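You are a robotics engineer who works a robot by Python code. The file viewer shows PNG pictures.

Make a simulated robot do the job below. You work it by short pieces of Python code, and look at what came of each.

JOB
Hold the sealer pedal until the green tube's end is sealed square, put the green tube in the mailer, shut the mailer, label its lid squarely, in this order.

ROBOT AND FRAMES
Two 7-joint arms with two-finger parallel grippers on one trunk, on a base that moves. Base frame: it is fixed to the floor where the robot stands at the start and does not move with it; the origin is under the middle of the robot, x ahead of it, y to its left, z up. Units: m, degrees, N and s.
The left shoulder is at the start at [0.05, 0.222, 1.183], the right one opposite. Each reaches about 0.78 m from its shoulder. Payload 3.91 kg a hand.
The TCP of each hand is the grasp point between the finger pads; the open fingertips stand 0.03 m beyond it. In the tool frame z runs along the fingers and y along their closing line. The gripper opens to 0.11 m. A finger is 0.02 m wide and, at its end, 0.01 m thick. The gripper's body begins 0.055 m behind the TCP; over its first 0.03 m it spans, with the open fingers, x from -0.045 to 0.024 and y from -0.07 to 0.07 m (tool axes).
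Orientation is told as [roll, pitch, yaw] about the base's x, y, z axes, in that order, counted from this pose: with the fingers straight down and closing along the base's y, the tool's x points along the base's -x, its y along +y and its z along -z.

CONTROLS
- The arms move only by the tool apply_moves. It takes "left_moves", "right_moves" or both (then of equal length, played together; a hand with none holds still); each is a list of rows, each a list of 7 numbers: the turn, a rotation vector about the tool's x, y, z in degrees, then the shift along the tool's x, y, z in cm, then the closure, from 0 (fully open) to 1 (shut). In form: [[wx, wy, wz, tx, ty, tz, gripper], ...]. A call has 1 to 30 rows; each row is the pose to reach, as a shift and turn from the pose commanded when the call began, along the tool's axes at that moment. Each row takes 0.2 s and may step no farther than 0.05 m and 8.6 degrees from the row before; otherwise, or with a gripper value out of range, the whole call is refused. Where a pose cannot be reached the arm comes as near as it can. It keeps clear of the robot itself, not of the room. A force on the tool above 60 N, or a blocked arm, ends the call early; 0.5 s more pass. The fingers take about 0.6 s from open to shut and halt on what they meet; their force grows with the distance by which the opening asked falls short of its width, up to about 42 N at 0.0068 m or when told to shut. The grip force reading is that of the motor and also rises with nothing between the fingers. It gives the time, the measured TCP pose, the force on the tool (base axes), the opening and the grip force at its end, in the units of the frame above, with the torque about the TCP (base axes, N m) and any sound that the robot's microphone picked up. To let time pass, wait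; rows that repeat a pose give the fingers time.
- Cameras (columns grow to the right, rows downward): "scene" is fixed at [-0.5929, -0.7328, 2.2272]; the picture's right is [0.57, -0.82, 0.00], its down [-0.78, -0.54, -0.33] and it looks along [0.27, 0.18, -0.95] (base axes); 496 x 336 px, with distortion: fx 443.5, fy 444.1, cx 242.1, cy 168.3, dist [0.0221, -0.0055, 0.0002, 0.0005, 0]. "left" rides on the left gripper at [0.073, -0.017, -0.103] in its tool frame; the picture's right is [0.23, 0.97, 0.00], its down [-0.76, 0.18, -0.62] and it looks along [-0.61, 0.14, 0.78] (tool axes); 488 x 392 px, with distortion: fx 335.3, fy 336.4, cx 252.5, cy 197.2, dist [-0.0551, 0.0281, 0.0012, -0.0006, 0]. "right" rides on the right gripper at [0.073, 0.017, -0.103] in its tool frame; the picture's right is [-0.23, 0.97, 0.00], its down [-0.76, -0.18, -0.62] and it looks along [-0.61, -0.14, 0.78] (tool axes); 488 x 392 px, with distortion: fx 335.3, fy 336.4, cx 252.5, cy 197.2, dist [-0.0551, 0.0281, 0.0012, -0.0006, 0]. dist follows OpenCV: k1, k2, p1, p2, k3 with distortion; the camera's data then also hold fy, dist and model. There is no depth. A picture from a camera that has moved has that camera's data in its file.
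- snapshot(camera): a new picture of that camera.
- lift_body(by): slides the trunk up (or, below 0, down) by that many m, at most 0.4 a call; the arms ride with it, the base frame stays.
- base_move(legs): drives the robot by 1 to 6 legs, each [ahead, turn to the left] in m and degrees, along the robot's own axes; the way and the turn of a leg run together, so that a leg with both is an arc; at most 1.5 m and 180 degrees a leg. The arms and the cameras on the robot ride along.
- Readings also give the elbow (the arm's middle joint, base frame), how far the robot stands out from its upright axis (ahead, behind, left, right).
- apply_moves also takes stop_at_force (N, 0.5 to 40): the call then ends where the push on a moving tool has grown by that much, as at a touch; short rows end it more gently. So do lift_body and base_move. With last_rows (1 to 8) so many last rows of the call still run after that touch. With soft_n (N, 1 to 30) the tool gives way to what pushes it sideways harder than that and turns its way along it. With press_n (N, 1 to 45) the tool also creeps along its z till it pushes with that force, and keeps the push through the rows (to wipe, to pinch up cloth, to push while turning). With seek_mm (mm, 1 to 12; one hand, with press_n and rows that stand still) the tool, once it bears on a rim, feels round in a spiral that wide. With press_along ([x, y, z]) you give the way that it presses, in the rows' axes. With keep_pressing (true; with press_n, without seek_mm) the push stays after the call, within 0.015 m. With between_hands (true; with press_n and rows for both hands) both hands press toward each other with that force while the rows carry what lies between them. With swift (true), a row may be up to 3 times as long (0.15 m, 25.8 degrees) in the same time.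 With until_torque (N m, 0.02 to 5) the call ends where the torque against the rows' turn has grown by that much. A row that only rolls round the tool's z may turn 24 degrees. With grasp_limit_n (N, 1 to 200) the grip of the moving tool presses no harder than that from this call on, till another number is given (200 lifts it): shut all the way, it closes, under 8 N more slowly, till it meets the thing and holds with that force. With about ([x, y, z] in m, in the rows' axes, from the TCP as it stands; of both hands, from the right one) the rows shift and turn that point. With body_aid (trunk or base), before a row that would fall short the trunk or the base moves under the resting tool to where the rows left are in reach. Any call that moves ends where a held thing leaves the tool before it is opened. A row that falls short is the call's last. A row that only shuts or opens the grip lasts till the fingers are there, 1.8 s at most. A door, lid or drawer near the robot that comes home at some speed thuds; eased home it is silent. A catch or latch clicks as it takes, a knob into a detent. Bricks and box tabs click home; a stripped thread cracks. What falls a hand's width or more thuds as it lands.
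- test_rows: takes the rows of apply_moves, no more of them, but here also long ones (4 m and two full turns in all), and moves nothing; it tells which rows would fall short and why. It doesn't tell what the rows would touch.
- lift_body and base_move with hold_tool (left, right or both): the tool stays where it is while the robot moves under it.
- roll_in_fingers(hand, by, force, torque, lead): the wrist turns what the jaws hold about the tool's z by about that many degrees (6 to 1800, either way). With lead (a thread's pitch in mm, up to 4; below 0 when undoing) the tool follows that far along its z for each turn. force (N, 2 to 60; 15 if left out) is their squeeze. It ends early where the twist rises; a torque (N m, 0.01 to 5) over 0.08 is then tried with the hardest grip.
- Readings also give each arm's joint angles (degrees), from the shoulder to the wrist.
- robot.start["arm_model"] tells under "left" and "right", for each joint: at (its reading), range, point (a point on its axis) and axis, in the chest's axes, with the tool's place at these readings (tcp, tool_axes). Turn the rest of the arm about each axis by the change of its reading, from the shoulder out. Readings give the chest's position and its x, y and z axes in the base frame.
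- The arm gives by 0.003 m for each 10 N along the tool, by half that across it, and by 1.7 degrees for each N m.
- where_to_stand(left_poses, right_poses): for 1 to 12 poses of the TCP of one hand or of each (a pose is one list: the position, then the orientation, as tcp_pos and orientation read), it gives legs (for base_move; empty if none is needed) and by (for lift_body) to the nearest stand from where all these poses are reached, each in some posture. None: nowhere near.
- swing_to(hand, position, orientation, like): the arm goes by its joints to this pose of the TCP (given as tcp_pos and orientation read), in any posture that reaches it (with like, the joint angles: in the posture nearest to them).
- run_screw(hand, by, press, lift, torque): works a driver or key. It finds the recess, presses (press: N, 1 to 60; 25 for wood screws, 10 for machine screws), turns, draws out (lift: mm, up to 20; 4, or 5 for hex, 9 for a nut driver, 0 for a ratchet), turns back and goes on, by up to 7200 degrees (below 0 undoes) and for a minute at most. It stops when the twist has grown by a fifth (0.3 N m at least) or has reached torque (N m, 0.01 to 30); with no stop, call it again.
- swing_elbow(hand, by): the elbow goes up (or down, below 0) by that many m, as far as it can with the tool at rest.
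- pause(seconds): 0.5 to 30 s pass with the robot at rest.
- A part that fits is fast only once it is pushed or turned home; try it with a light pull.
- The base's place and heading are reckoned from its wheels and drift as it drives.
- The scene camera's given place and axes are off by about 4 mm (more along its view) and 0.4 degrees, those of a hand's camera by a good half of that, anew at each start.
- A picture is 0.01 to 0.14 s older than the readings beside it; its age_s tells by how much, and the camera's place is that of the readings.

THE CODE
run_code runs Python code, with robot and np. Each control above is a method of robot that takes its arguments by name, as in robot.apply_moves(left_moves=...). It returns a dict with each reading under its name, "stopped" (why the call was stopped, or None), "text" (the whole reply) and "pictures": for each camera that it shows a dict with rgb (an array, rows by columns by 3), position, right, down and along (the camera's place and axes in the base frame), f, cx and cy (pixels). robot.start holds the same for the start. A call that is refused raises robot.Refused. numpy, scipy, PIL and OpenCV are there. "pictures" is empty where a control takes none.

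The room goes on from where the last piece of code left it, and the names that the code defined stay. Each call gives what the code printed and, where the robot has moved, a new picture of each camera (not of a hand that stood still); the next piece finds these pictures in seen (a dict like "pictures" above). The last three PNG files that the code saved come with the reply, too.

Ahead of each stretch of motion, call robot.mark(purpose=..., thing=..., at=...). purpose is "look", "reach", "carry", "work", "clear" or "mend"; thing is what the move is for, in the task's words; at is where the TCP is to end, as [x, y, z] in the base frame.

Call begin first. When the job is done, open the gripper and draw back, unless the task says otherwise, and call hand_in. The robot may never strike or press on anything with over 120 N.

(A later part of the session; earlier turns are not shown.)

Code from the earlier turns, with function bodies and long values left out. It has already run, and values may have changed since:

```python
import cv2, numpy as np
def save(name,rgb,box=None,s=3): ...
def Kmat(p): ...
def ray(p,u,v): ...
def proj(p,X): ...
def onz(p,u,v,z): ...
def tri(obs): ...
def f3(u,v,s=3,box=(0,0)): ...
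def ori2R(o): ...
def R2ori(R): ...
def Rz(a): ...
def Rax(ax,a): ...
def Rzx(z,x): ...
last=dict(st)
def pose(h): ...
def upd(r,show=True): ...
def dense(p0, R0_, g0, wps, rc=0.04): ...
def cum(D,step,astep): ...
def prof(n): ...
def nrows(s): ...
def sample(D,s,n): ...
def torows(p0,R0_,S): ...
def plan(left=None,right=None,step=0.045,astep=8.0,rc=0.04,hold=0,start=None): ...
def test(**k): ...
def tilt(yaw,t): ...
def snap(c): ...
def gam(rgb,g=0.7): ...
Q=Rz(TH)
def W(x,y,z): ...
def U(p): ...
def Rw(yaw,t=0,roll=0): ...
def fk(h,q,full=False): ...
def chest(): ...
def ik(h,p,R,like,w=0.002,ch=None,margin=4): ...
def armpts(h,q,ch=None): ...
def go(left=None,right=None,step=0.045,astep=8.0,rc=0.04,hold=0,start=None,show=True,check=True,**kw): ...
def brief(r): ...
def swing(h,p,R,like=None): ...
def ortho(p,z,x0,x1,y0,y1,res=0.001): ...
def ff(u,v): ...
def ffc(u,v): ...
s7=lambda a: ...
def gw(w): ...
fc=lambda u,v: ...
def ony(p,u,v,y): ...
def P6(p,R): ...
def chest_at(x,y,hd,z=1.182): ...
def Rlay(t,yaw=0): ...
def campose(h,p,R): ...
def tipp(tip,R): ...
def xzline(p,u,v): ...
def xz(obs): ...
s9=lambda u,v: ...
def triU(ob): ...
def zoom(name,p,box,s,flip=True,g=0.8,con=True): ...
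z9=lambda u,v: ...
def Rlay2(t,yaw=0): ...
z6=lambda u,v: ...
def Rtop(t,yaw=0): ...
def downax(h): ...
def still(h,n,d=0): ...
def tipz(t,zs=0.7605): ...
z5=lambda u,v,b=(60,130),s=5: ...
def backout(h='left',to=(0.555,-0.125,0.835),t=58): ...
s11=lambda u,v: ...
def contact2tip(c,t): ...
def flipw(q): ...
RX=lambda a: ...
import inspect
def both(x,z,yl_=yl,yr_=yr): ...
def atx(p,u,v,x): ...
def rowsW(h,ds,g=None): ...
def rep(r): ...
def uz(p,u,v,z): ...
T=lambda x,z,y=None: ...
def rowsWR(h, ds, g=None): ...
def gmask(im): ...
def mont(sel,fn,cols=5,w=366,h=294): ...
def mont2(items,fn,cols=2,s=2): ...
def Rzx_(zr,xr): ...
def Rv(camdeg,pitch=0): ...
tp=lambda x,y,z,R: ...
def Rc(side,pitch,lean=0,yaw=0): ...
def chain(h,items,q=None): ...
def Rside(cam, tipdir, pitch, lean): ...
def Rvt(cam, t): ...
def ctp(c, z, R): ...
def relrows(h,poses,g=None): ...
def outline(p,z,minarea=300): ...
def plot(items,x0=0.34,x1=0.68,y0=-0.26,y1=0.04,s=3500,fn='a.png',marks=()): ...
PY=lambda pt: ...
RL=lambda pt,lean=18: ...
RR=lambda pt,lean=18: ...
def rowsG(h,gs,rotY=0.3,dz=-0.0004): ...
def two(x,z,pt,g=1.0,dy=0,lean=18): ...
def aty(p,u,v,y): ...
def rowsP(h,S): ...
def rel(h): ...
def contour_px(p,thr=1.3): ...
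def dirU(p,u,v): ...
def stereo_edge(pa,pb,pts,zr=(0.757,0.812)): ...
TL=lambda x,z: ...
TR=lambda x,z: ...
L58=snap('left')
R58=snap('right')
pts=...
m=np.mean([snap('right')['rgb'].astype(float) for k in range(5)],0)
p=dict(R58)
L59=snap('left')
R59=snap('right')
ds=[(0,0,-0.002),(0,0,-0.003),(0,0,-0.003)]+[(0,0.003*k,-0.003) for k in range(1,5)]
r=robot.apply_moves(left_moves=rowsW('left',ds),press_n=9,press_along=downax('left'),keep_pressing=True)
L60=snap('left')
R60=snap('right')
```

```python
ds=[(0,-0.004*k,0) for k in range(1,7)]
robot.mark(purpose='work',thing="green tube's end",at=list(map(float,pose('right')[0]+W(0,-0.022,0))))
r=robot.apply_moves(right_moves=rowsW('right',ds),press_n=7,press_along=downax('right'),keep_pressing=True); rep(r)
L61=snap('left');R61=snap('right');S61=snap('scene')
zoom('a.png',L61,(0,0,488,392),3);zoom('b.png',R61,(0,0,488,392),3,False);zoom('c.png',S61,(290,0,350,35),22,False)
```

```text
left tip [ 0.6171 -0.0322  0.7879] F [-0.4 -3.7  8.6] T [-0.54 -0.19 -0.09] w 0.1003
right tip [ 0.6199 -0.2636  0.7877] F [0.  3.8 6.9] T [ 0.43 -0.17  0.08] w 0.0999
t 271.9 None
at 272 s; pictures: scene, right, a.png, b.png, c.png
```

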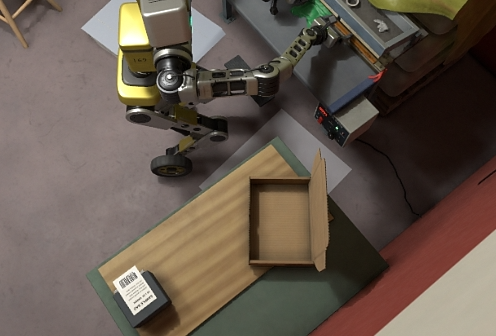

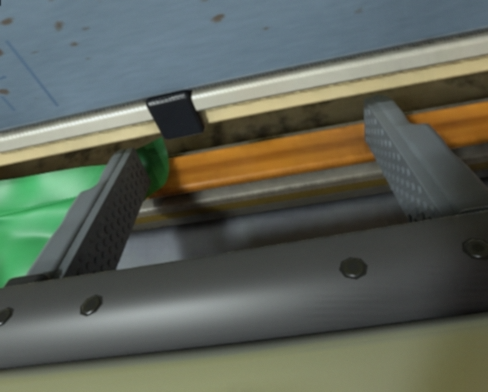

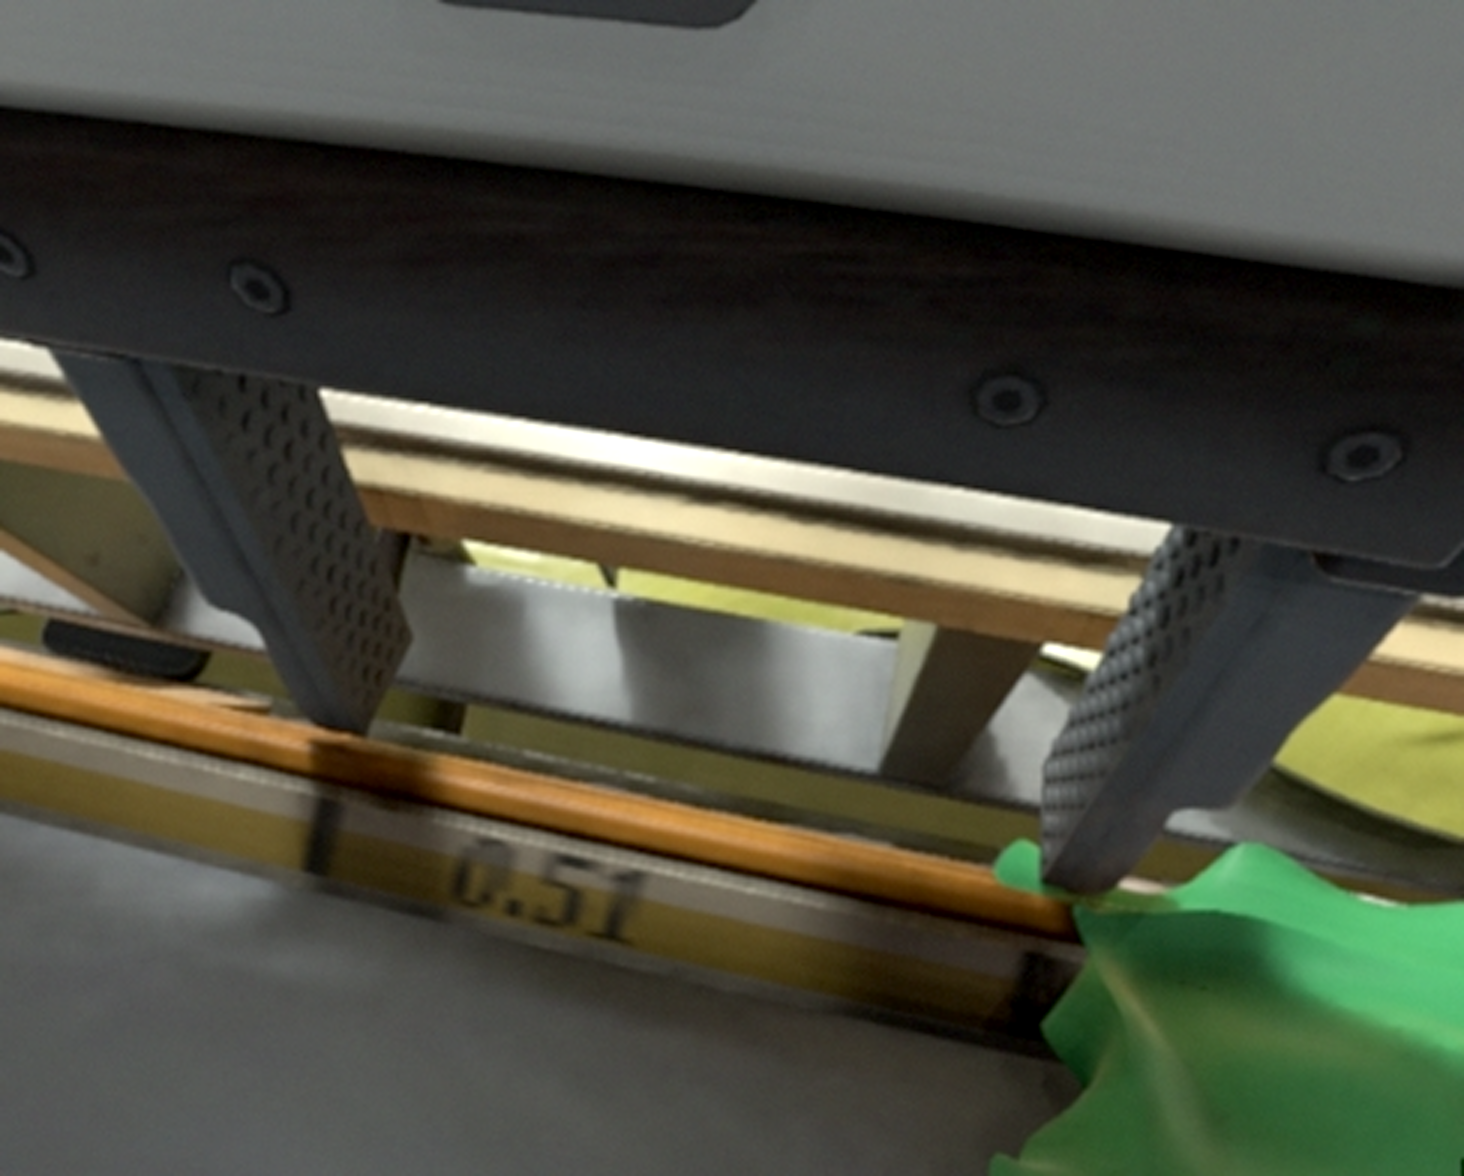

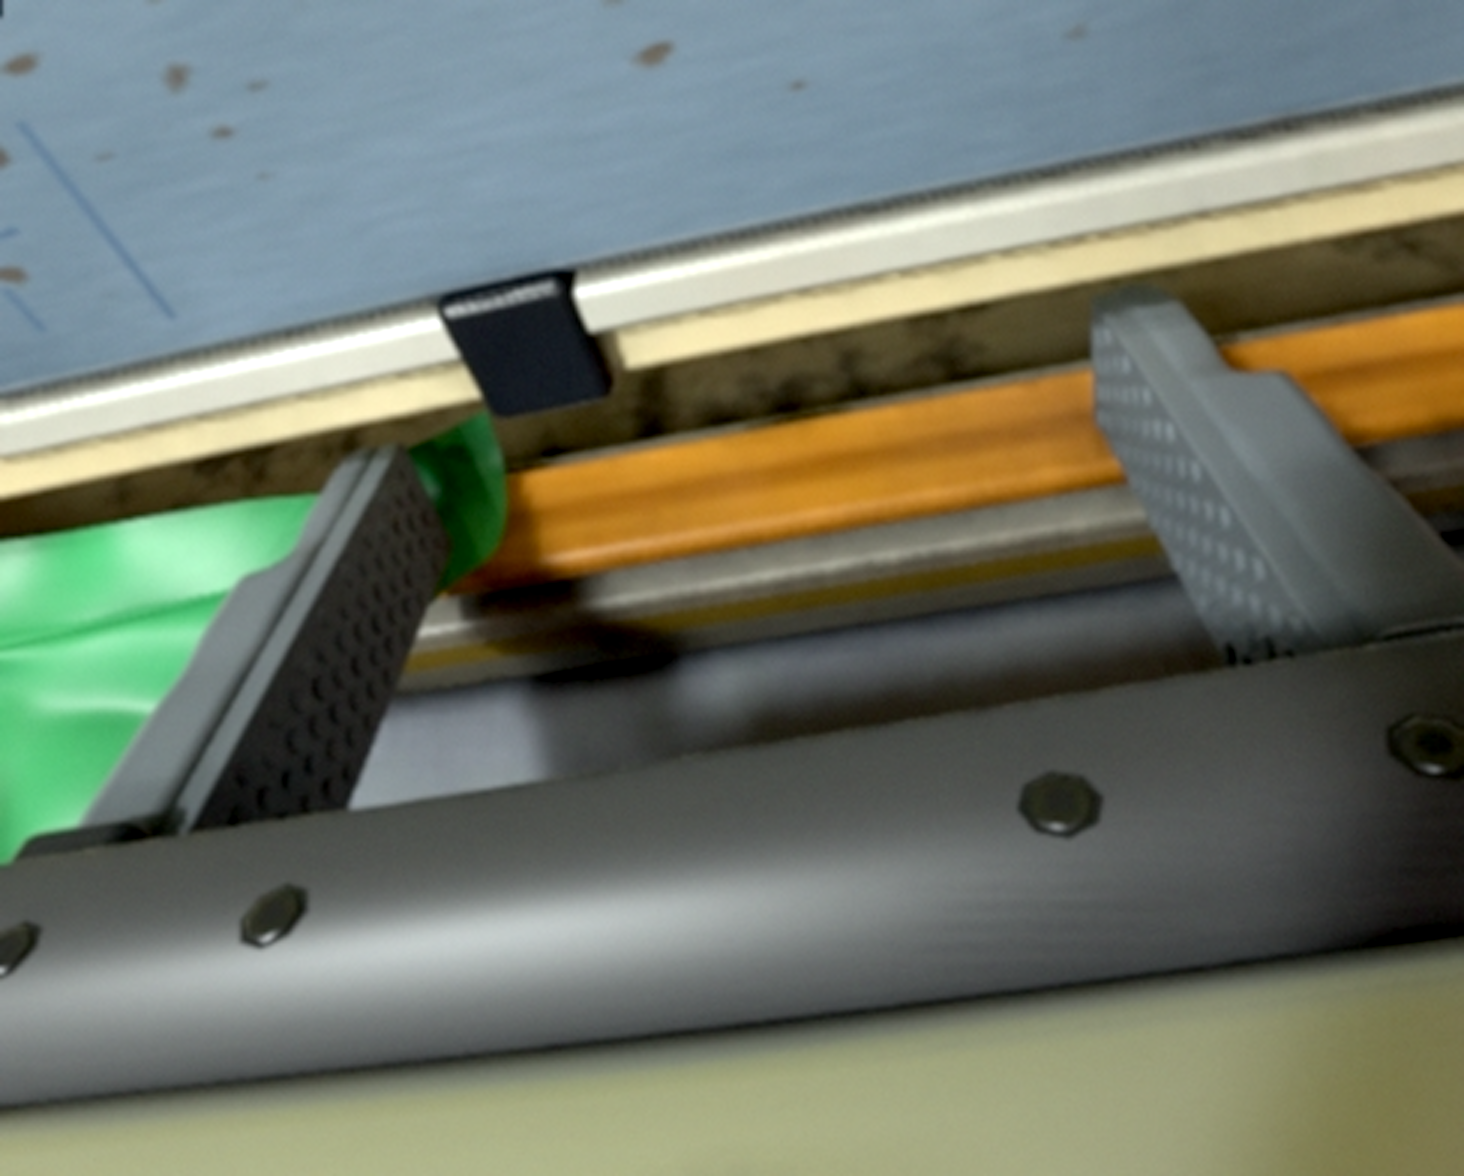

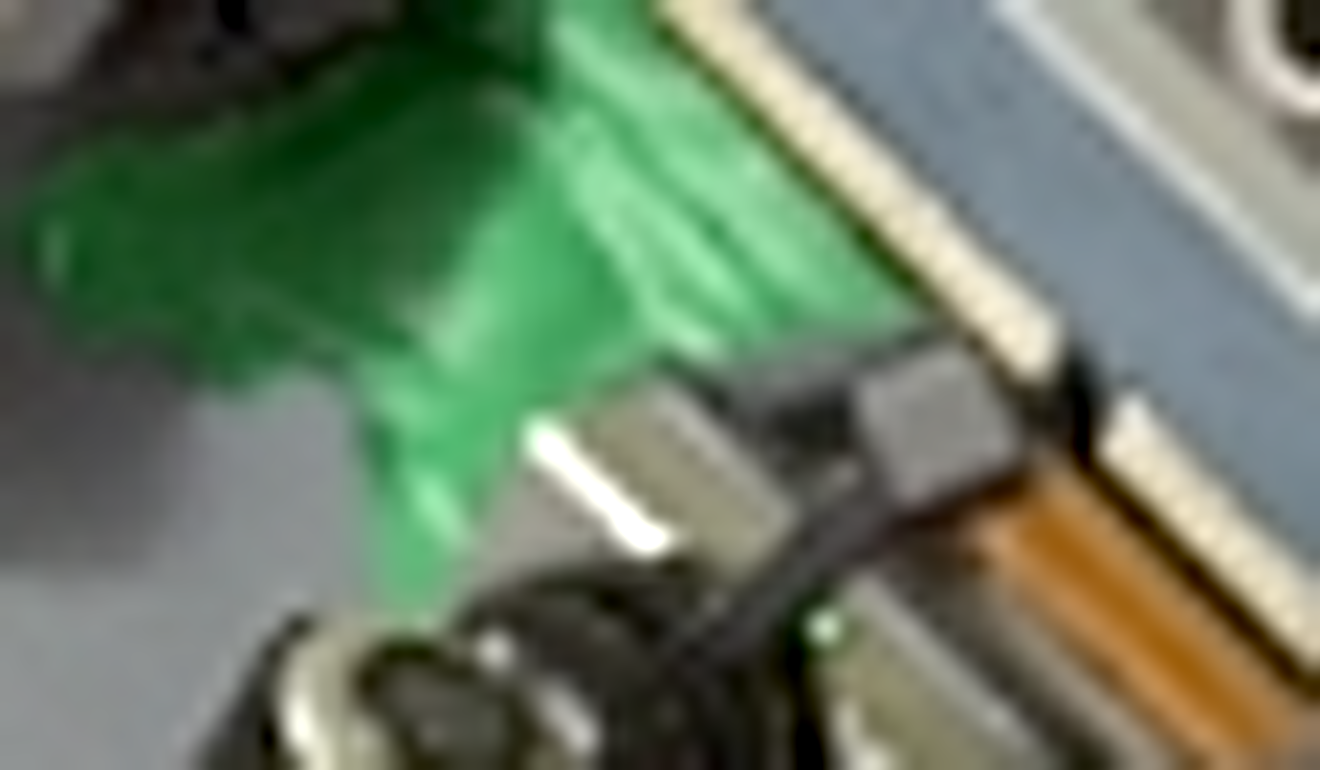

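```python
dr=[(0,0.003,0.0025,1.5),(-0.001,0.004,0.006,1.8),(-0.012,0.004,0.013,1.8),(-0.035,0.006,0.026,1.8),(-0.07,0.025,0.048,1.8),(-0.095,0.05,0.07,1.8),(-0.112,0.066,0.085,1.8)]
dl=[(0,-0.003,0.003,-1.2),(-0.001,-0.004,0.007,-1.6),(-0.012,-0.004,0.015,-1.6),(-0.035,-0.004,0.028,-1.6),(-0.06,-0.002,0.04,-1.6),(-0.08,0.002,0.045,-1.6),(-0.09,0.006,0.045,-1.6)]
robot.mark(purpose='clear',thing="green tube's end",at=list(map(float,pose('right')[0]+W(-0.112,0.066,0.085))))
r=robot.apply_moves(right_moves=rowsWR('right',dr),left_moves=rowsWR('left',dl)); rep(r)
L62=snap('left');R62=snap('right');S62=snap('scene')
m=np.mean([snap('right')['rgb'].astype(float) for k in range(4)],0); p=dict(R62); p['rgb']=m.astype(np.uint8)
zoom('a.png',L62,(0,0,488,392),3);zoom('b.png',p,(100,45,320,225),6,False)
plot([(outline(R62,0.781),'blue')],x0=0.48,x1=0.68,y0=-0.28,y1=0.0,s=4500,fn='c.png')
```

```text
left tip [ 0.5274 -0.0232  0.8288] F [0.8 0.4 0.5] T [ 0.03 -0.02 -0.01] w 0.0998
right tip [ 0.51   -0.1977  0.8687] F [ 0.1  0.  -0.3] T [ 0.02 -0.02 -0.02] w 0.0998
t 273.8 None
at 274 s; pictures: scene, right, left, a.png, b.png, c.png
```

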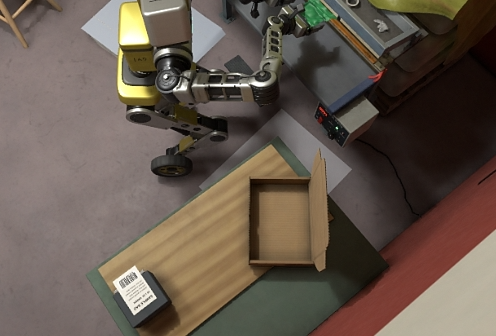

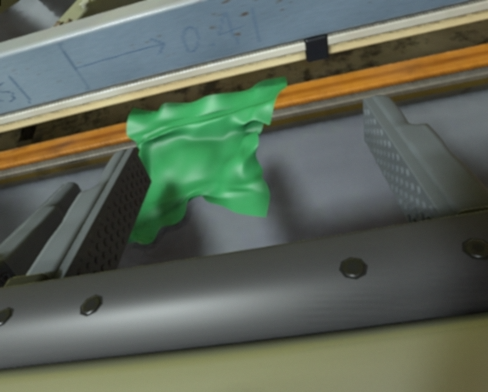

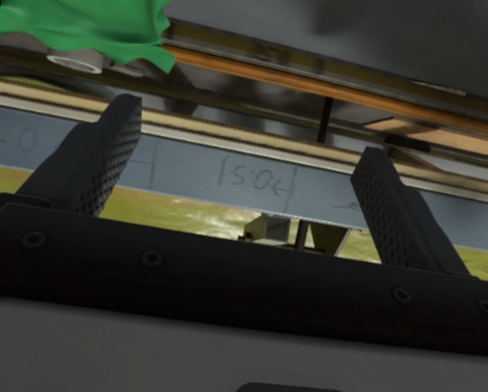

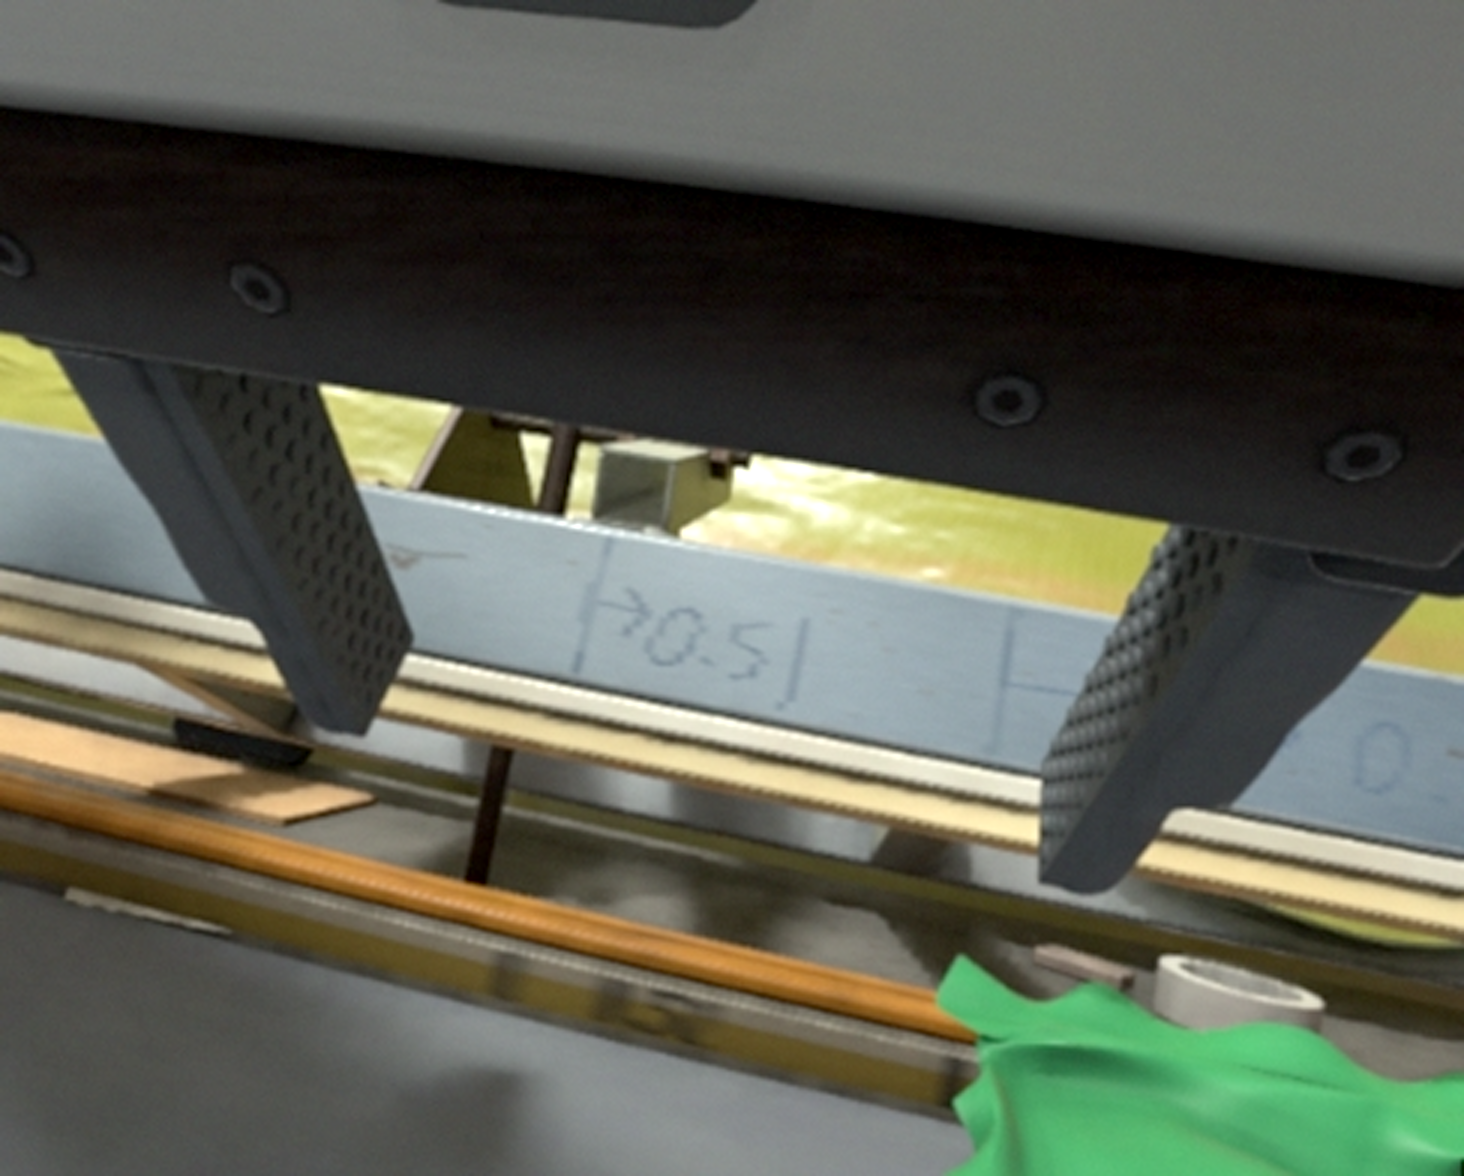

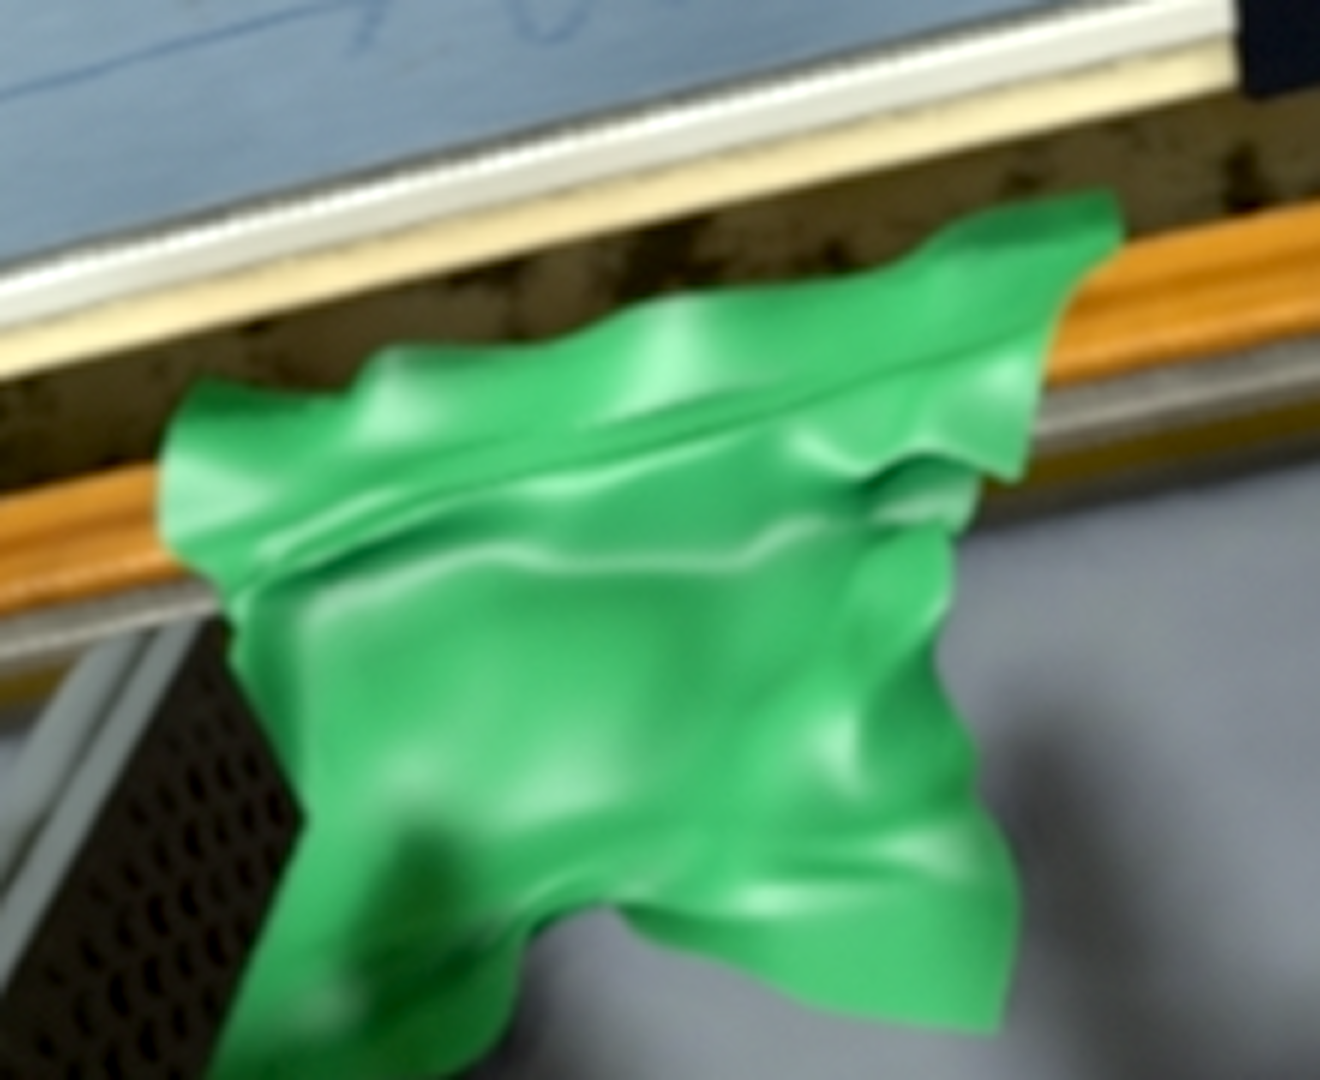

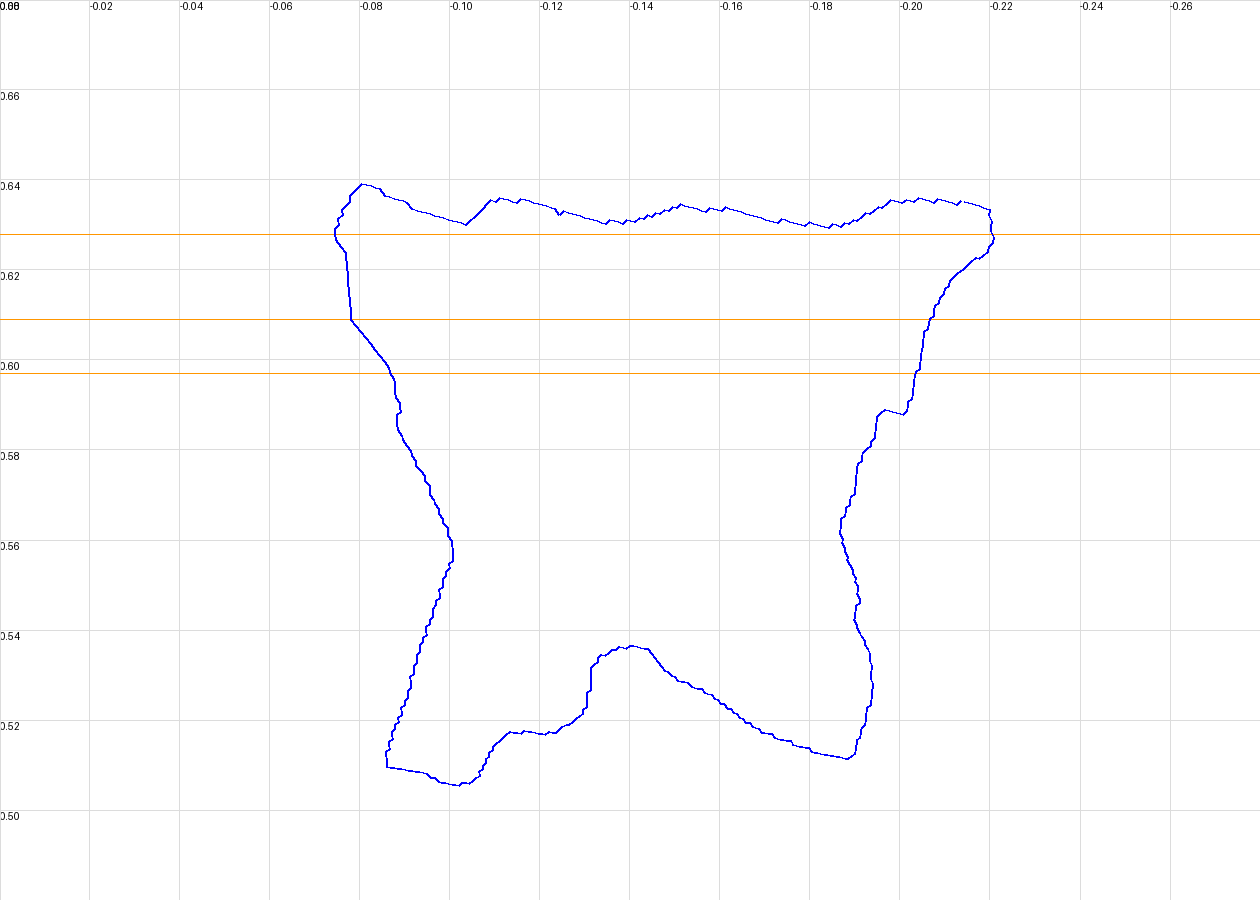

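```python
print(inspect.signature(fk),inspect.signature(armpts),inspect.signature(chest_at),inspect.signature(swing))
q=np.array(last['left_joint angles']); print(q,last['right_joint angles'])
o=fk('left',q); print(type(o),[np.shape(x) for x in o])
print(armpts('left',q))
print(chest())
print(last['text'])
```

```text
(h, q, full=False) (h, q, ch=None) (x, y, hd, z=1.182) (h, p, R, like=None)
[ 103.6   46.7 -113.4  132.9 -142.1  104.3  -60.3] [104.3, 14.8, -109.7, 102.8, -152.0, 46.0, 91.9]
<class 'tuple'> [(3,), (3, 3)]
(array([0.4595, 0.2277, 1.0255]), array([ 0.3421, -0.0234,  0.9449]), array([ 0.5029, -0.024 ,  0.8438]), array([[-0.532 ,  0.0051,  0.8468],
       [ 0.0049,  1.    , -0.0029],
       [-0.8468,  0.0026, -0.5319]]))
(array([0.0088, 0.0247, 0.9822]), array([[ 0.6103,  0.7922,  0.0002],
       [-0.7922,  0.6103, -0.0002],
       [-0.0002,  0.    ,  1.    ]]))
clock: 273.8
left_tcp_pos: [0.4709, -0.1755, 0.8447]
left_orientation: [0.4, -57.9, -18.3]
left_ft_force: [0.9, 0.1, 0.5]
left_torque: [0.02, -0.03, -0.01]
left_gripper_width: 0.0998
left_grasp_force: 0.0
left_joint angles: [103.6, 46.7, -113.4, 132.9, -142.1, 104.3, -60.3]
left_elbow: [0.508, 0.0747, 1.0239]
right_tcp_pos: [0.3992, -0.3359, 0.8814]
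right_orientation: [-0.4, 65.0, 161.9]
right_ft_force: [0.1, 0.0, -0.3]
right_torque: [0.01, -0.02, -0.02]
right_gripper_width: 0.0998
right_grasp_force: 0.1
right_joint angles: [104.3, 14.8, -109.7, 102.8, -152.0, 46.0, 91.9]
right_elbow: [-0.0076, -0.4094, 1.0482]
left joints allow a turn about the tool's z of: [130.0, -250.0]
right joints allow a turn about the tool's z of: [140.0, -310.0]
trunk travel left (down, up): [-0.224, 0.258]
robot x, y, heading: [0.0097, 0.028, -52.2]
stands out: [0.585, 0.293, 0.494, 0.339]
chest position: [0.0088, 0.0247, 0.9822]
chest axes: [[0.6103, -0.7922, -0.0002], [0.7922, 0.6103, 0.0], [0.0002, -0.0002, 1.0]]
at 274 s; pictures: none, as the robot has not moved
```

```python
def boxd(P,lo,hi):
    P=np.atleast_2d(P); d=np.maximum(np.maximum(np.array(lo)-P,P-np.array(hi)),0); return np.linalg.norm(d,axis=1)
OBS=[((0.357,-0.48,0.68),(0.9,0.62,0.76)),((0.606,-0.48,0.76),(0.9,0.62,0.88)),((0.33,-0.64,0.58),(0.52,-0.44,0.75))]
def shoulder(h,ch):
    return U(ch[0]+ch[1]@np.array([0.05,0.2222*(1 if h=='left' else -1),0]))
def armcloud(h,q,ch=None):
    ch=chest() if ch is None else ch
    e,w,t,R=armpts(h,q,ch); s=shoulder(h,ch); L=np.linspace(0,1,8)[:,None]
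    P=[(s+(e-s)*L,0.065),(e+(w-e)*L,0.055),(w+(t-0.09*R[:,2]-w)*L,0.045)]
    hb=np.array([[x,y,z] for x in(-0.045,0.024) for y in (-0.07,0,0.07) for z in (-0.055,-0.10)]+[[x,y,0.03] for x in (-0.01,0.01) for y in(-0.03,0.03)])
    P.append((t+hb@R.T,0.005)); P.append((t+np.array([[0.073,0,-0.115]])@R.T,0.035))
    return P
def clear(h,q,ch=None,obs=None):
    return min((boxd(P,lo,hi)-r).min() for P,r in armcloud(h,q,ch) for lo,hi in (obs or OBS))
ch0=chest(); chL=(ch0[0]+np.array([0,0,-0.224]),ch0[1])
q0=np.array(last['left_joint angles'])
print('now',clear('left',q0))
for like in ([20,20,-20,50,-90,0,0],[20,20,-20,50,0,0,-90],[20,25,-60,50,-90,20,-20],[10,25,-40,70,-140,40,0]):
  for nm,p,R,ch in (('P2',W(0.24,0.37,0.52),Rw(-20,15),ch0),('over',W(0.405,0.15,0.22),Rw(-20,10),chL),('down',W(0.40,0.15,0.09),Rw(-20,10),chL)):
    o=ik('left',p,R,np.array(like,float),ch=ch); like=o[0]; e,w,t,_=armpts('left',o[0],ch)
    print(nm,np.round(o[0]),np.round(o[1:],3),'elbow',e.round(2),'clear',round(clear('left',o[0],ch),3))
qr=np.array(last['right_joint angles']); pr,Rr_=pose('right')
for dz in (0,-0.07,-0.15,-0.224):
    ch=(ch0[0]+np.array([0,0,dz]),ch0[1]); o=ik('right',pr,Rr_,qr,ch=ch); qr=o[0]; print(dz,np.round(qr),np.round(o[1:],3),armpts('right',qr,ch)[0].round(2),round(clear('right',qr,ch),3))
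```

```text
now 0.04815791231925817
P2 [-38.  88. -70. 115. -52. -44. 148.] [0.002 0.008] elbow [0.33 0.43 0.96] clear 0.063
over [ 13.  62. -72. 100.  27. -45.  75.] [0.002 0.01 ] elbow [0.35 0.37 0.61] clear -0.003
down [ 13.  41. -75.  62.  26. -28.  69.] [0.001 0.001] elbow [0.32 0.3  0.53] clear 0.052
P2 [-62.  -7.  46. 115.  51. -55. -39.] [0.002 0.003] elbow [-0.05  0.31  0.83] clear 0.087
over [-17.  -8.  27. 100.   3. -72. -14.] [0.001 0.004] elbow [0.09 0.19 0.47] clear 0.124
down [ -7.  -3.  27.  62.   4. -45. -15.] [0.001 0.001] elbow [0.15 0.19 0.46] clear 0.124
P2 [  58.  111. -143.  118. -160.   13. -112.] [ 4.119 13.53 ] elbow [0.25 0.46 1.02] clear 0.036
over [  51.   60. -121.  100. -157.   37.  -80.] [0.001 0.003] elbow [0.41 0.32 0.65] clear -0.048
down [  32.   39. -114.   62. -160.   22.  -76.] [0.001 0.003] elbow [0.37 0.26 0.55] clear 0.019
P2 [  58.  111. -143.  118. -160.   13. -112.] [ 4.119 13.53 ] elbow [0.25 0.46 1.02] clear 0.036
over [  51.   60. -121.  100. -157.   37.  -80.] [0.001 0.003] elbow [0.41 0.32 0.65] clear -0.048
down [  32.   39. -114.   62. -160.   22.  -76.] [0.001 0.003] elbow [0.37 0.26 0.55] clear 0.019
0 [ 104.   15. -110.  103. -152.   46.   92.] [0. 0.] [ 0.12 -0.39  1.05] 0.087
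-0.07 [ 114.   16. -107.  102. -138.   45.   85.] [0.    0.002] [ 0.1  -0.39  1.02] 0.087
-0.15 [ 122.   16. -102.   98. -120.   44.   72.] [0.    0.002] [ 0.09 -0.38  0.98] 0.087
-0.224 [ 127.   15.  -97.   89. -105.   48.   58.] [0.    0.002] [ 0.08 -0.37  0.93] 0.087
at 274 s; pictures: none, as the robot has not moved
```

```python
from scipy.optimize import minimize
AM=robot.start['arm_model']
def fkfast(h,q):
    m=AM[h]; R=np.eye(3); t=np.zeros(3); pts=[]
    for i in range(7):
        a=np.array(m['axis'][i]); a=a/np.linalg.norm(a); c=np.array(m['point'][i]); pts.append(R@c+t)
        th=np.radians(q[i]-m['at'][i]); K=np.array([[0,-a[2],a[1]],[a[2],0,-a[0]],[-a[1],a[0],0]])
        Ri=np.eye(3)+np.sin(th)*K+(1-np.cos(th))*K@K; t=t+R@(c-Ri@c); R=R@Ri
    return pts,R@np.array(m['tcp'])+t,R@np.array(m['tool_axes']).T
HB=np.array([[x,y,z] for x in(-0.045,0.024) for y in (-0.07,0.07) for z in (-0.055,-0.10)]+[[0,y,0.03] for y in(-0.03,0.03)]+[[0.073,0,-0.115]])
HR=np.array([0.005]*8+[0.012]*2+[0.035]); LL=np.linspace(0,1,6)[:,None]
def cloudC(h,q):
    pts,t,R=fkfast(h,q); s,e,w=pts[1],pts[3],pts[5]
    P=np.vstack([s+(e-s)*LL,e+(w-e)*LL,w+(t-0.09*R[:,2]-w)*LL[::2],t+HB@R.T]); r=np.r_[[0.065]*6,[0.055]*6,[0.045]*3,HR]
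    return P,r,t,R
def costs(h,q,ch,legtop):
    P,r,t,R=cloudC(h,q); PW=(Q.T@(ch[0][:,None]+ch[1]@P.T)).T
    env=min((boxd(PW,lo,hi)-r).min() for lo,hi in OBS)
    Ps,rs=P[3:],r[3:]; cz=ch[0][2]
    me=min((boxd(Ps,(-0.14,-0.14,-0.3),(0.13,0.14,0.38))-rs).min(),(boxd(Ps,(-0.18,-0.2,-0.7),(0.16,0.2,-0.3))-rs).min(),(boxd(Ps,(-0.12,-0.22,-cz),(0.42,0.22,legtop-cz))-rs).min(),(boxd(Ps,(-0.12,-0.28,-cz),(0.12,0.28,0.22-cz))-rs).min())
    return env,me,Q.T@(ch[0]+ch[1]@t),Q.T@ch[1]@R
print(costs('left',q0,ch0,0.6)[:3],U(pose('left')[0]))
lim=np.array(AM['left']['range'])+np.array([6,-6])
rng=np.random.default_rng(0)
def f_final(q,zt,ch=chL):
    env,me,t,R=costs('left',q,ch,0.45); tip=t+0.03*R[:,2]
    return 1e4*np.sum((tip-np.array([0.41,0.16,zt]))**2)+1e3*max(0,0.08-env)**2+1e3*max(0,0.05-me)**2+20*max(0,R[2,2]+np.cos(np.radians(22)))**2*10+3*R[2,1]**2+2e-6*np.sum((q-np.array([0,30,-40,60,-120,20,-60]))**2)
best=[]
for k in range(8):
    x=np.array([0,30,-40,60,-120,20,-60])+rng.normal(0,30,7); x=np.clip(x,lim[:,0],lim[:,1])
    o=minimize(f_final,x,args=(0.18,),bounds=lim,method='L-BFGS-B'); best.append((o.fun,o.x))
for f,x in sorted(best,key=lambda a:a[0])[:5]:
    env,me,t,R=costs('left',x,chL,0.45); print(round(f,3),np.round(x),round(env,3),round(me,3),t.round(3),R[:,2].round(2),R[:,0].round(2),armpts('left',x,chL)[0].round(2))
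```

```text
(np.float64(0.04815791231925817), np.float64(0.12455357051719024), array([ 0.5029, -0.024 ,  0.8438])) [ 0.502  -0.0231  0.8447]
0.005 [ -22.   50.  -18.   88. -113.   39.  -58.] 0.08 0.077 [0.41  0.171 0.208] [ 0.01 -0.37 -0.93] [ 0.02 -0.93  0.37] [0.25 0.4  0.57]
0.005 [ -22.   50.  -18.   88. -113.   39.  -58.] 0.08 0.077 [0.41  0.171 0.208] [ 0.01 -0.37 -0.93] [ 0.02 -0.93  0.37] [0.25 0.4  0.57]
0.005 [ -22.   50.  -18.   88. -113.   39.  -58.] 0.08 0.077 [0.41  0.171 0.208] [ 0.01 -0.37 -0.93] [ 0.02 -0.93  0.37] [0.25 0.4  0.57]
0.005 [ -22.   50.  -18.   88. -113.   39.  -58.] 0.08 0.077 [0.41  0.171 0.208] [ 0.01 -0.37 -0.93] [ 0.01 -0.93  0.37] [0.25 0.4  0.57]
0.005 [ -22.   50.  -19.   88. -114.   38.  -56.] 0.08 0.077 [0.41  0.171 0.208] [ 0.02 -0.37 -0.93] [ 0.04 -0.93  0.37] [0.25 0.4  0.57]
at 274 s; pictures: none, as the robot has not moved
```

```python
import inspect,time
from PIL import Image
S=snap('scene');Lp=snap('left');Rp=snap('right')
Image.fromarray(S['rgb']).resize((1488,1008),Image.LANCZOS).save('s.png')
Image.fromarray(Rp['rgb']).resize((976,784),Image.LANCZOS).save('r.png')
Image.fromarray(Lp['rgb']).resize((976,784),Image.LANCZOS).save('l.png')
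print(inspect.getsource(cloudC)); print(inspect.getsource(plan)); print(chL, ch0)
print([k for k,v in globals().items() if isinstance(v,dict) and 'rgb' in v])
```

```text
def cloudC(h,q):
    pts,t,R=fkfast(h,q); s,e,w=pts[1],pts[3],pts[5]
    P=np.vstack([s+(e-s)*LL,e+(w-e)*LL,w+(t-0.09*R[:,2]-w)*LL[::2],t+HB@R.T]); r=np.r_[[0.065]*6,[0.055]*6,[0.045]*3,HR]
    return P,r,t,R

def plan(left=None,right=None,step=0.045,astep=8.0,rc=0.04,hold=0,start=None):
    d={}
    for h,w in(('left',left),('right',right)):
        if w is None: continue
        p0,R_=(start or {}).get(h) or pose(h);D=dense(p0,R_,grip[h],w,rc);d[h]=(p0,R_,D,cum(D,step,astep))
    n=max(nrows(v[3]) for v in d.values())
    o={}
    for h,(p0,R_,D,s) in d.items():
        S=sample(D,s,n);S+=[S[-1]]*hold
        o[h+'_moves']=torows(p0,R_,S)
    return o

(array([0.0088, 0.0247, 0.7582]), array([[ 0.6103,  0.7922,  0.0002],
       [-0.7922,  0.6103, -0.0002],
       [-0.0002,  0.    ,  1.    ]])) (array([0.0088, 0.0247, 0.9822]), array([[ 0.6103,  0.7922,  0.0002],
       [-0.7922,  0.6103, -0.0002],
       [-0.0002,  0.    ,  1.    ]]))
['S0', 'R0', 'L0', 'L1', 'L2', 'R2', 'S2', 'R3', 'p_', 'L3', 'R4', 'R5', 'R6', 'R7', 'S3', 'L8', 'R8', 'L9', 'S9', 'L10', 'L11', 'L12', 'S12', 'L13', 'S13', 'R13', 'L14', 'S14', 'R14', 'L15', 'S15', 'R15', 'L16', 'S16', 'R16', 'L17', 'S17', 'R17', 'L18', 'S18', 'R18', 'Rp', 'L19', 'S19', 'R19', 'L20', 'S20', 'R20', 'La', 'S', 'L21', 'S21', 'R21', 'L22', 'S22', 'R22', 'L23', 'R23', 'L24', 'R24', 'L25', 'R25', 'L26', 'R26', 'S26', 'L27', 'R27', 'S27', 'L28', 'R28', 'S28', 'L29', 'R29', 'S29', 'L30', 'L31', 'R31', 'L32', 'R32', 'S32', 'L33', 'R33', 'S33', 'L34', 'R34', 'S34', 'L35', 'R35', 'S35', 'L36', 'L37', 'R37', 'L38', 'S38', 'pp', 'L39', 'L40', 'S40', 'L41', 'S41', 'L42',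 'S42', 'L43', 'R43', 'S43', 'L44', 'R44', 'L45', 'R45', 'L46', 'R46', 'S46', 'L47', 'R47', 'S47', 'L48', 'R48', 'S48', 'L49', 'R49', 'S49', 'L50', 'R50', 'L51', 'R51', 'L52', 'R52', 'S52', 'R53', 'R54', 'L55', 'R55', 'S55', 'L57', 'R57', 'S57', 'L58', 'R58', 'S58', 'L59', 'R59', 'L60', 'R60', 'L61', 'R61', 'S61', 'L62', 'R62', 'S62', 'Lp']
at 274 s; pictures: s.png, r.png, l.png
```

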